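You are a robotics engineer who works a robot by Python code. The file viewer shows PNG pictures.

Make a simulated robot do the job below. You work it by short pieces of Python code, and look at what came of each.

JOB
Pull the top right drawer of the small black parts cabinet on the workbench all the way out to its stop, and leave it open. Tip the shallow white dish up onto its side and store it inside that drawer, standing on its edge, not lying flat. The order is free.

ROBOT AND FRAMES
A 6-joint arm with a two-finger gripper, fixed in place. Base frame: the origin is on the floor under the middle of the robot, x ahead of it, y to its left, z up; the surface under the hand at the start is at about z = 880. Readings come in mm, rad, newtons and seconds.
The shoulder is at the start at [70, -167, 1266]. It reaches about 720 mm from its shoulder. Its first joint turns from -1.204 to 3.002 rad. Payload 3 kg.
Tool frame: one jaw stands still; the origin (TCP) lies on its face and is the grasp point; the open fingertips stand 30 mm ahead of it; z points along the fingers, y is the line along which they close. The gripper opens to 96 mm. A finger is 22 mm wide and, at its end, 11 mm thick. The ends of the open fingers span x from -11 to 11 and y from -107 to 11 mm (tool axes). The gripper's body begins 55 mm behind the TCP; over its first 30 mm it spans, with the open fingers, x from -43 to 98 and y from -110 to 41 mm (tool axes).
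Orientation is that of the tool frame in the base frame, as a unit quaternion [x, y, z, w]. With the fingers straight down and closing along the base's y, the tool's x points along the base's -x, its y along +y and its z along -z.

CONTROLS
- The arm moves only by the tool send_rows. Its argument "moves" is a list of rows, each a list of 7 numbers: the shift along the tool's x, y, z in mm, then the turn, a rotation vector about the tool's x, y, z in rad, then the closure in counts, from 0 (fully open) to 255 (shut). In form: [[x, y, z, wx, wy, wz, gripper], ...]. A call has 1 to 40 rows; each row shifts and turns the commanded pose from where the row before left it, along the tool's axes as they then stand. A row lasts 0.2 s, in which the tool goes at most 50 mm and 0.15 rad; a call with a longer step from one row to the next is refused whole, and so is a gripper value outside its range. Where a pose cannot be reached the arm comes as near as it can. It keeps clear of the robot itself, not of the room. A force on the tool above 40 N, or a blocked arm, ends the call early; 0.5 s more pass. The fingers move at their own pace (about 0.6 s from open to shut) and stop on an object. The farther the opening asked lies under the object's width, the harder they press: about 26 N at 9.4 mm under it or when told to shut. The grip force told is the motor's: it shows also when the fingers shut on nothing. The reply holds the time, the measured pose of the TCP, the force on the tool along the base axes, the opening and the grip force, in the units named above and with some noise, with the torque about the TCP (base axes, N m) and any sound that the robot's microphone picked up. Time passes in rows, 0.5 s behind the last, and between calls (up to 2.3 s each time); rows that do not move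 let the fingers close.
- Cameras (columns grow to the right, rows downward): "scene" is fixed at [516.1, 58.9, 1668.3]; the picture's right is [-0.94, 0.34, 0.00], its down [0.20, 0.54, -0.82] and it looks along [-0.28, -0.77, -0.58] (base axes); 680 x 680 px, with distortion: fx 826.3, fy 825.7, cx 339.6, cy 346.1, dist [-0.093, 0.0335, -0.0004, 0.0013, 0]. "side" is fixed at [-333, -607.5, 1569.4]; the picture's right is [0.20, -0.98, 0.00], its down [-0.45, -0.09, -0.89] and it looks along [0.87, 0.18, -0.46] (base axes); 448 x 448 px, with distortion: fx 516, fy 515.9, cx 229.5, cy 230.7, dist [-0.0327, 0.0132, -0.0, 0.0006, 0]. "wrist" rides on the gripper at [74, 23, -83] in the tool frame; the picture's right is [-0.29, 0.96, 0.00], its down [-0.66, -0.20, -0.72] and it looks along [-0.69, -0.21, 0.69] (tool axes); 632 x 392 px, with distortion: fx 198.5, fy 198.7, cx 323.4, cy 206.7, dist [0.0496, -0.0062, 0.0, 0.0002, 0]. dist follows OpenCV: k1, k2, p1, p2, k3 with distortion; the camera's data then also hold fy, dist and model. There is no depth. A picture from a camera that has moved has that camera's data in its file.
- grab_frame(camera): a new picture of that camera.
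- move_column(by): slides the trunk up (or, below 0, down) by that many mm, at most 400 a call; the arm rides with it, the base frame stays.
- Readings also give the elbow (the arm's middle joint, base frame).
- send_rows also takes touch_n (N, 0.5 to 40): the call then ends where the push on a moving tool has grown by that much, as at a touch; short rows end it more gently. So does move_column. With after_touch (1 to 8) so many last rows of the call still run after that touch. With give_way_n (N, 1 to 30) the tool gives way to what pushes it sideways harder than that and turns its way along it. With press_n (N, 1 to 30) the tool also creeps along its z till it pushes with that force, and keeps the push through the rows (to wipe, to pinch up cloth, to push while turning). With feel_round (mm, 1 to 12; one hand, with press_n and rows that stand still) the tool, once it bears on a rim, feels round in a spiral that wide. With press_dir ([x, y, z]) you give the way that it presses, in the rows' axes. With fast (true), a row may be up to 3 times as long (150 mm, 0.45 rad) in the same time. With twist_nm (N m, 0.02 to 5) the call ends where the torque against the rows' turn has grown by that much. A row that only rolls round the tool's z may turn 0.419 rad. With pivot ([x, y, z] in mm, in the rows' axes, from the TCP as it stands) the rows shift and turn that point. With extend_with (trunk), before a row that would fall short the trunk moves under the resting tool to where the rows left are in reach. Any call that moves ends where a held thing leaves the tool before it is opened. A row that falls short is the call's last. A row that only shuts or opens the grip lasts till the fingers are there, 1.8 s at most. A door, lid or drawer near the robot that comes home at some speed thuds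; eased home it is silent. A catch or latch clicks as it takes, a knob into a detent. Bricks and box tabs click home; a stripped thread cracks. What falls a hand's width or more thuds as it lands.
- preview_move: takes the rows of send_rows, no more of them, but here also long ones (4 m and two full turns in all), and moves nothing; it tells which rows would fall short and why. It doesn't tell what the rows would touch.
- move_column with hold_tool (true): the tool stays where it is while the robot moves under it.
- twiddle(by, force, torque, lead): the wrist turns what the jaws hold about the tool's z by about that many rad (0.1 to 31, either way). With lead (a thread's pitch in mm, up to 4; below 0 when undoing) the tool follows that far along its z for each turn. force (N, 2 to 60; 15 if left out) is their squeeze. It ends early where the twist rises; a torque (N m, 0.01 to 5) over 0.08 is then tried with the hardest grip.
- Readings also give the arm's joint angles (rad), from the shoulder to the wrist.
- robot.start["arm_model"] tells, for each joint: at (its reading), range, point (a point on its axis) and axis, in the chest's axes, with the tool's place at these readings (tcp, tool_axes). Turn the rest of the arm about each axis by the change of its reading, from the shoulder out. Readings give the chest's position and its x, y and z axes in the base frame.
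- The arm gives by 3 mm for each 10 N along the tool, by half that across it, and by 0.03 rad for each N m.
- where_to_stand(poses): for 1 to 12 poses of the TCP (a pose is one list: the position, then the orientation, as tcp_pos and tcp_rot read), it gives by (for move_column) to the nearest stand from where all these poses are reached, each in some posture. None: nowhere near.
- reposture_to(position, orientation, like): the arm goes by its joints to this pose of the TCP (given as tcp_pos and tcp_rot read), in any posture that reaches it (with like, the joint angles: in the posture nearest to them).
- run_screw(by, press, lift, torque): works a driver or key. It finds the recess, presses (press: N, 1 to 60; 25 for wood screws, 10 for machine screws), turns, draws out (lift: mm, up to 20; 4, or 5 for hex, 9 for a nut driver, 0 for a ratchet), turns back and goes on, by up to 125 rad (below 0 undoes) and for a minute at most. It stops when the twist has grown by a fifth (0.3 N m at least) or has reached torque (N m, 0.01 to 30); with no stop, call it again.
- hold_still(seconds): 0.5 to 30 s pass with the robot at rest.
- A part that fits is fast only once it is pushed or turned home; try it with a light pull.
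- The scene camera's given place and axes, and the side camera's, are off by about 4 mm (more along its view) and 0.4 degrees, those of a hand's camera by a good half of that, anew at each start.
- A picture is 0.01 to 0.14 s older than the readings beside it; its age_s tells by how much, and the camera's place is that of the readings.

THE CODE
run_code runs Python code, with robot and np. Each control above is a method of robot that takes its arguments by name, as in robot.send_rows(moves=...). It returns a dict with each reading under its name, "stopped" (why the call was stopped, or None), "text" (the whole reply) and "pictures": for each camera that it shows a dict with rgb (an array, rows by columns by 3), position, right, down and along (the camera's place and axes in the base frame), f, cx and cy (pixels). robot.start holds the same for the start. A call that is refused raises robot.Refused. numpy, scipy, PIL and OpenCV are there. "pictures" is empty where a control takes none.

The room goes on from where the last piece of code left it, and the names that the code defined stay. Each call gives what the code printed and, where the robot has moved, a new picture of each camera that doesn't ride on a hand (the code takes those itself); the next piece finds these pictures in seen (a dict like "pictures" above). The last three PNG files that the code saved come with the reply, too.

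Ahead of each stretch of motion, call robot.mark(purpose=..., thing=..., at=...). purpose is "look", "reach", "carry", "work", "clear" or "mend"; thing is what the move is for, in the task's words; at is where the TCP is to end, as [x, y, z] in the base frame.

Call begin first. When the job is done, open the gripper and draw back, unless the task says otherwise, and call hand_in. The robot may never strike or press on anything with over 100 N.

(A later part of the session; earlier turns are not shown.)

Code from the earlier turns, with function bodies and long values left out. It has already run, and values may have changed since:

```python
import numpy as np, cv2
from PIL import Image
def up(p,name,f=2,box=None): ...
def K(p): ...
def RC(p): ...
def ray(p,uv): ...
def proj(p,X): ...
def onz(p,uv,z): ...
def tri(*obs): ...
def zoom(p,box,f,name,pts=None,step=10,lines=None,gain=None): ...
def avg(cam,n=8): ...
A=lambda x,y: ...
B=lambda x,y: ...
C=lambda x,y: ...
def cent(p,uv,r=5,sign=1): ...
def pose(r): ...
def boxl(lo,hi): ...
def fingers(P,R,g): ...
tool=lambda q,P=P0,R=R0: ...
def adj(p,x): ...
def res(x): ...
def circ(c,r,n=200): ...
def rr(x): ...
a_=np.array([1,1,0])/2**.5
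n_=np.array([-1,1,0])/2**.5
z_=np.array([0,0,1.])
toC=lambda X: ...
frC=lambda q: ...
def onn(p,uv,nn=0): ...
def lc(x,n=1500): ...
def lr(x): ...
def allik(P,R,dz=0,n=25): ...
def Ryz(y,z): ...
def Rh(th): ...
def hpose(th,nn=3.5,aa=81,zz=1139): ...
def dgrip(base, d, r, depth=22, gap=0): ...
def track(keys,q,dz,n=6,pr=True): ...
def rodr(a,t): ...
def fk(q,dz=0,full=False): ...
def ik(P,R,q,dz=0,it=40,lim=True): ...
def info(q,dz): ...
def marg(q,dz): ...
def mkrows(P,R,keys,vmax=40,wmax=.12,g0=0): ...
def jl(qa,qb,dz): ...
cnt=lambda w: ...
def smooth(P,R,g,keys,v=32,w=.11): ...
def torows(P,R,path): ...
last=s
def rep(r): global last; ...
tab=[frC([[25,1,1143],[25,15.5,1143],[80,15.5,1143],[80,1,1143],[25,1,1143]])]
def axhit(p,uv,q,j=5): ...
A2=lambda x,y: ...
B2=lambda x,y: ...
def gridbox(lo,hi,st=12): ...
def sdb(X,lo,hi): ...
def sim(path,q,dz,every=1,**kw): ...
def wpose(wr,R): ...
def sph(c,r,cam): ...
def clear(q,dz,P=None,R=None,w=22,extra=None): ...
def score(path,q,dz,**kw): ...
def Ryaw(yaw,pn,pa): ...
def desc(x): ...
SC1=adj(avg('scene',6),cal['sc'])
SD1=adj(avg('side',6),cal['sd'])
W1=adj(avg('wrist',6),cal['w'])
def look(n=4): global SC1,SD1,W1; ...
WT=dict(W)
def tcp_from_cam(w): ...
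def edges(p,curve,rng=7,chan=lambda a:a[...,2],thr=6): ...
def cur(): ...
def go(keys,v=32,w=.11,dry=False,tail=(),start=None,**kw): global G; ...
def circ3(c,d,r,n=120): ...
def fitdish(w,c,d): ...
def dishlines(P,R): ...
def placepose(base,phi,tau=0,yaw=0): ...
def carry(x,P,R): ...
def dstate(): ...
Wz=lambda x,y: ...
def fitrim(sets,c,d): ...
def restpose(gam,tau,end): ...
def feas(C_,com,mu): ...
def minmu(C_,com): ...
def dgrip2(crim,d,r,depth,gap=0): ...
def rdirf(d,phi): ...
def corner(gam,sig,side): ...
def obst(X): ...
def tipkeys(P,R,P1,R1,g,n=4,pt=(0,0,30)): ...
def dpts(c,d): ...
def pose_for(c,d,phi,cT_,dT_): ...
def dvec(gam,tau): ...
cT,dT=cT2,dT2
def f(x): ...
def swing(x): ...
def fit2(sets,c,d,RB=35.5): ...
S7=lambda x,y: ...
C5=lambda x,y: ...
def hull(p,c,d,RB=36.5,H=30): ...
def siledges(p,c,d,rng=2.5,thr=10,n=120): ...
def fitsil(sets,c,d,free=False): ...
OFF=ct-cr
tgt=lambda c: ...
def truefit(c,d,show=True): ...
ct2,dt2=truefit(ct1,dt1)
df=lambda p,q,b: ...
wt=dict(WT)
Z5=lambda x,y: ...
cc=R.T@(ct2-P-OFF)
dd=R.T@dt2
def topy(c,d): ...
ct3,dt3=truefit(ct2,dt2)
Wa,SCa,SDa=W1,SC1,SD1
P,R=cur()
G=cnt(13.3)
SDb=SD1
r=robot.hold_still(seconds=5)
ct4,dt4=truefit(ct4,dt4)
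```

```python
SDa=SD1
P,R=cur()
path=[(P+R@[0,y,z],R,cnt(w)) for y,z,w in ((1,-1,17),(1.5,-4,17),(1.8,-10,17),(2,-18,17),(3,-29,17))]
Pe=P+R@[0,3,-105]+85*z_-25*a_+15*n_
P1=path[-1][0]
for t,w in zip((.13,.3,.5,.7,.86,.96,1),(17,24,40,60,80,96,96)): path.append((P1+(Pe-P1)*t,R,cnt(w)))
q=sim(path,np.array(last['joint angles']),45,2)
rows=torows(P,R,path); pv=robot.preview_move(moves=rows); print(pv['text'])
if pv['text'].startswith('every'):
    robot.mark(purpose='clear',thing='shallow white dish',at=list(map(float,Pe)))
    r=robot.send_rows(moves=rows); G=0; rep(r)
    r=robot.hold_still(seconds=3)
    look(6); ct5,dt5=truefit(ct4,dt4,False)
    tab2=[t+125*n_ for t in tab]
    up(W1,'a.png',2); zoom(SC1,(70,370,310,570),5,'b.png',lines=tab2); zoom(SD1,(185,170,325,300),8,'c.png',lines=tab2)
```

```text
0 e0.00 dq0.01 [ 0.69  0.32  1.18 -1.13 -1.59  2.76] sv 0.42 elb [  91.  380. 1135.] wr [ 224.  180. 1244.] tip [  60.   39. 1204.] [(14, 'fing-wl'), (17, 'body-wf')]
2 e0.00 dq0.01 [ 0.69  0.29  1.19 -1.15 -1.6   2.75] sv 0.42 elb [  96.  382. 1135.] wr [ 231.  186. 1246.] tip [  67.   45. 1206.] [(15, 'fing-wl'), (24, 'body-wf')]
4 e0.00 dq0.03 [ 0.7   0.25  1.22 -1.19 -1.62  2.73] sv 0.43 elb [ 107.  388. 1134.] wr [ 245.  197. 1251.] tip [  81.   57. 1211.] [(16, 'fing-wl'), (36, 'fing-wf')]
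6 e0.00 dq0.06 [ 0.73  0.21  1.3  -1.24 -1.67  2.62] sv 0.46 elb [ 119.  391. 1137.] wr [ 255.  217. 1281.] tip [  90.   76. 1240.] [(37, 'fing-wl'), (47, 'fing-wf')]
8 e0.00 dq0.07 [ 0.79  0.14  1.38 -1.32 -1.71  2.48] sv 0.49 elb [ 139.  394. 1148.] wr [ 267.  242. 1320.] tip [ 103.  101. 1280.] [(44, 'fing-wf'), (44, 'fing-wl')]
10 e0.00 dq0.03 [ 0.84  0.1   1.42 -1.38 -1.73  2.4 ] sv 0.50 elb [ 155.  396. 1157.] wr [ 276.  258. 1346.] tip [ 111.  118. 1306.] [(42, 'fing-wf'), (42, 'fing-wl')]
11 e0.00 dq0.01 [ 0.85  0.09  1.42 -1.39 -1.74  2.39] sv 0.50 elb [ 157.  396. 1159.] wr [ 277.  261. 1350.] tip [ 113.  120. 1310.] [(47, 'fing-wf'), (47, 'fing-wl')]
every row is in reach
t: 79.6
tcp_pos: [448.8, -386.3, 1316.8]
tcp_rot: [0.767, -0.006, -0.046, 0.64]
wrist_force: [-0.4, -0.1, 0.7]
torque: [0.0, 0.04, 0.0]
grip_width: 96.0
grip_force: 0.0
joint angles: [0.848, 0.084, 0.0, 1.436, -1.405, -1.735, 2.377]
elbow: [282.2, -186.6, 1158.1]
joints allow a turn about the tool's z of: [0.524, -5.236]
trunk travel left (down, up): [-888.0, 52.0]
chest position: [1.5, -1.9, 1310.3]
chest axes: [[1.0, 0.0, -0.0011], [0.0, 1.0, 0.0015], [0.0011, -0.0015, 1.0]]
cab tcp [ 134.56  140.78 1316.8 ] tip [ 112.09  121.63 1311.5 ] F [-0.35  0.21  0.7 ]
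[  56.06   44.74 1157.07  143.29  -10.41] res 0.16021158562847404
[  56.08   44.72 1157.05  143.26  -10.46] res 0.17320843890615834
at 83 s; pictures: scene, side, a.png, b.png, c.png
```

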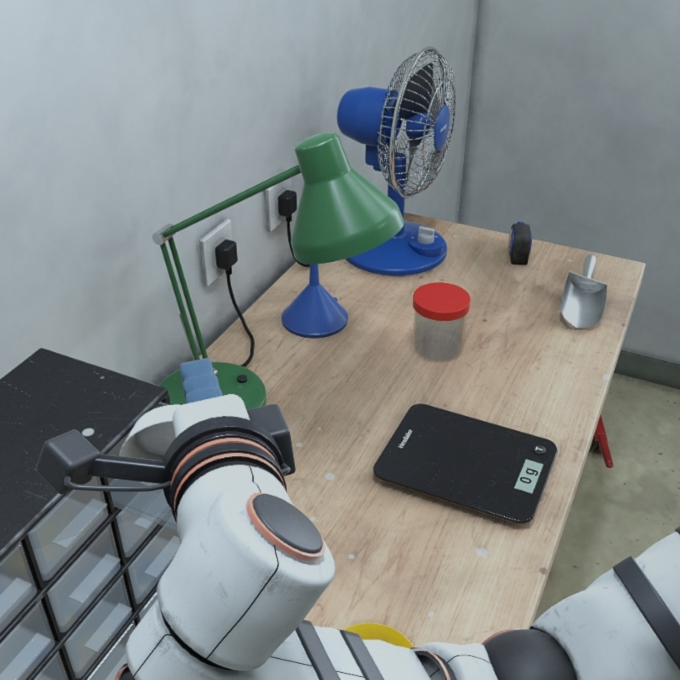

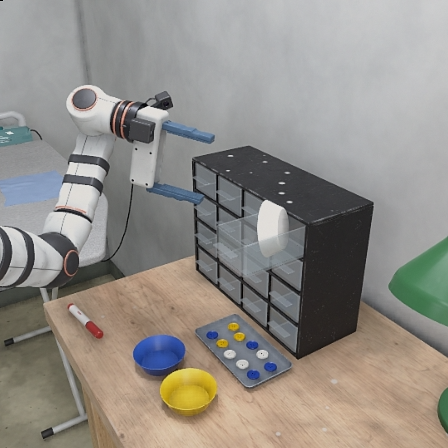

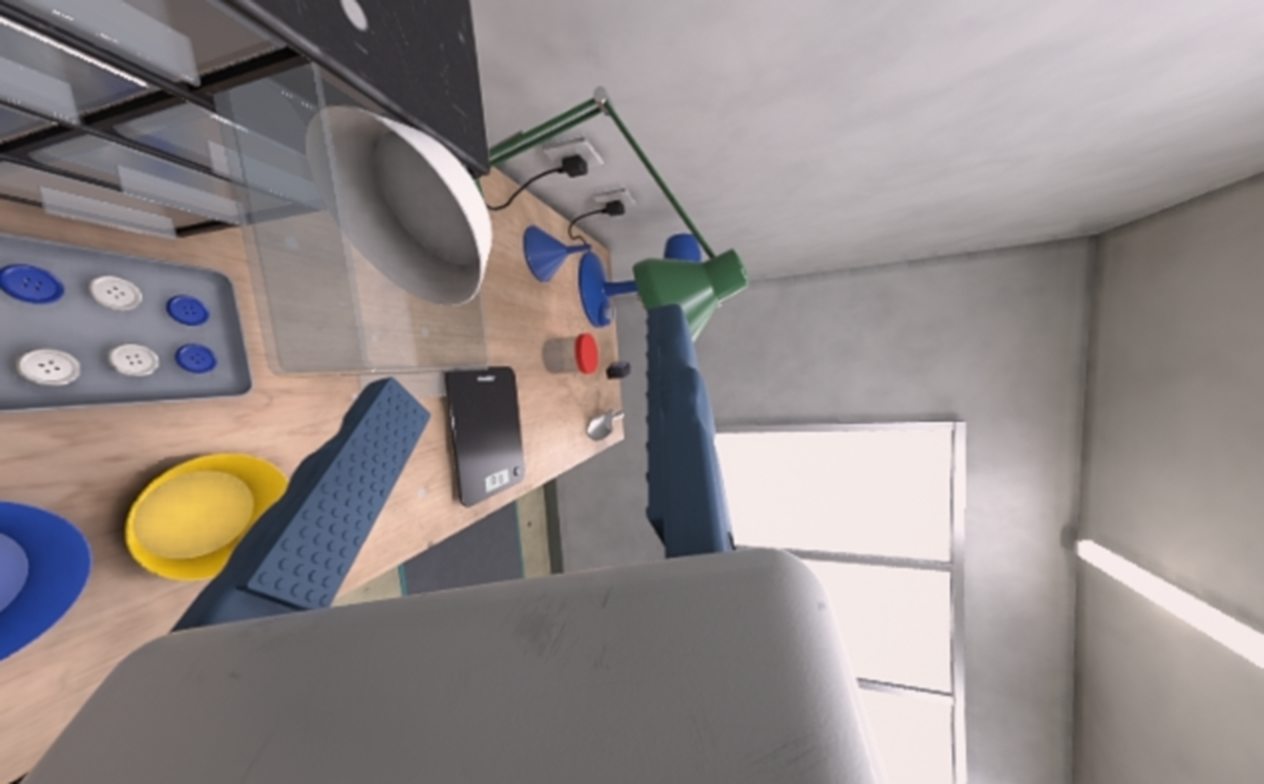

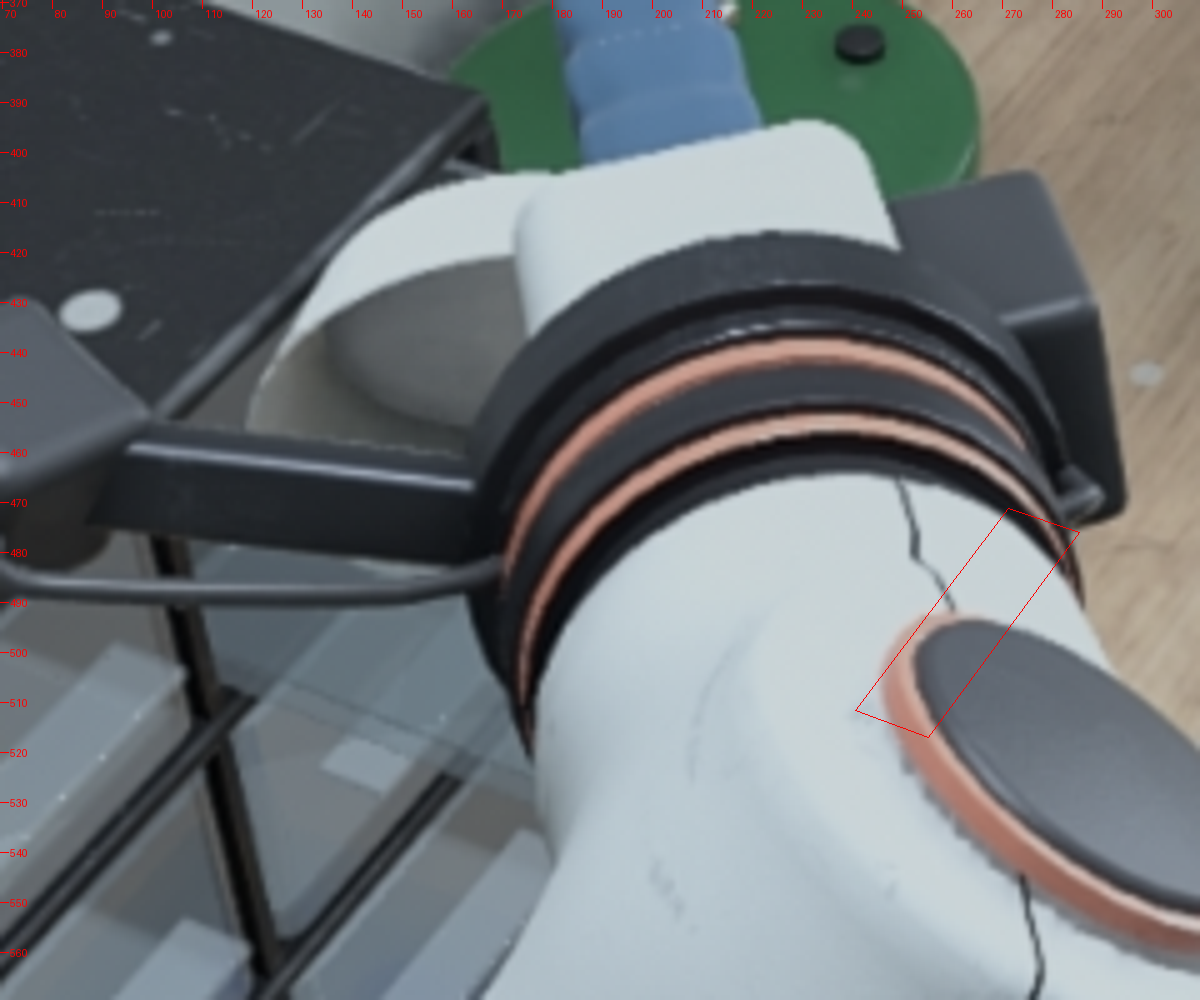

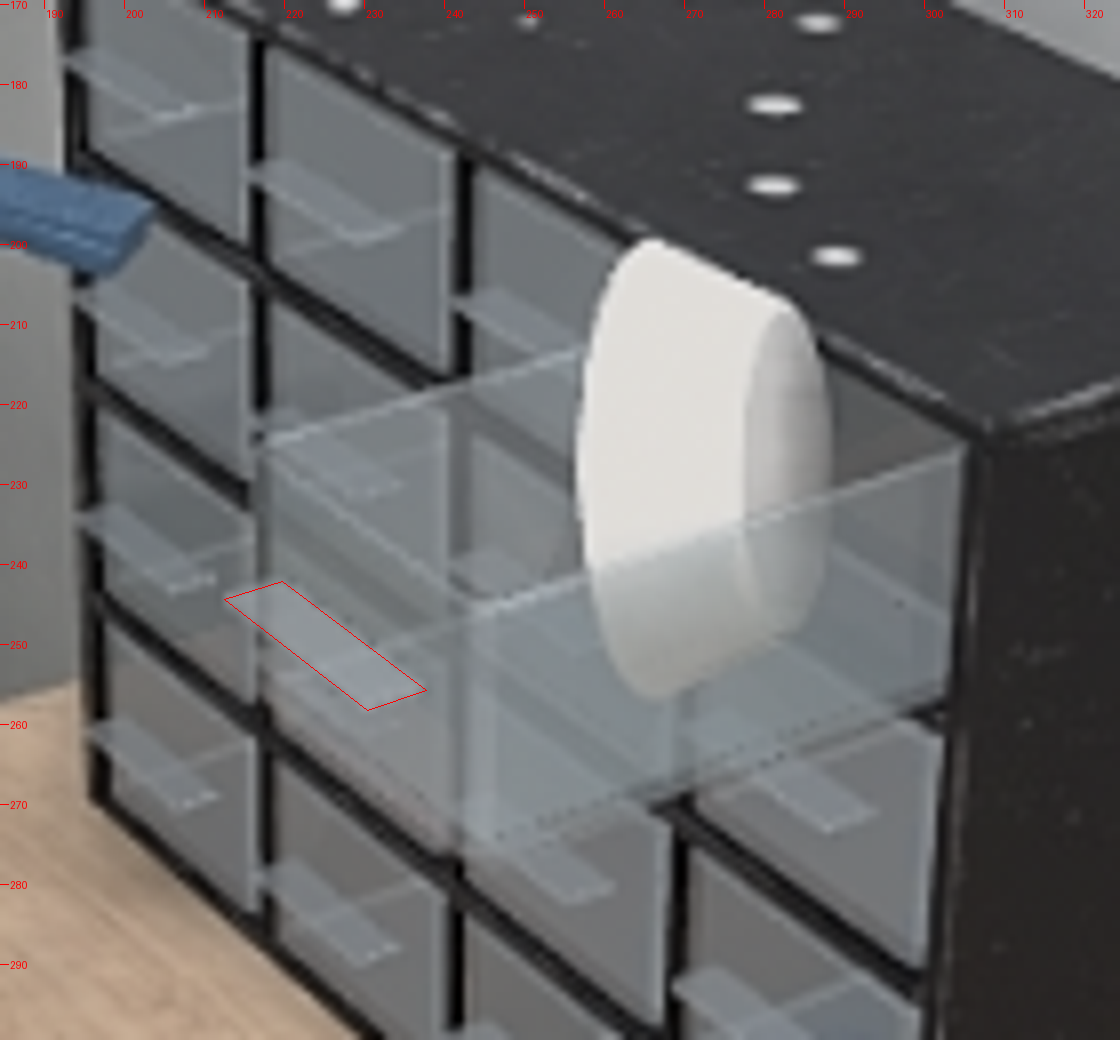

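Request:
hand_in()

```text
Handed in.
```

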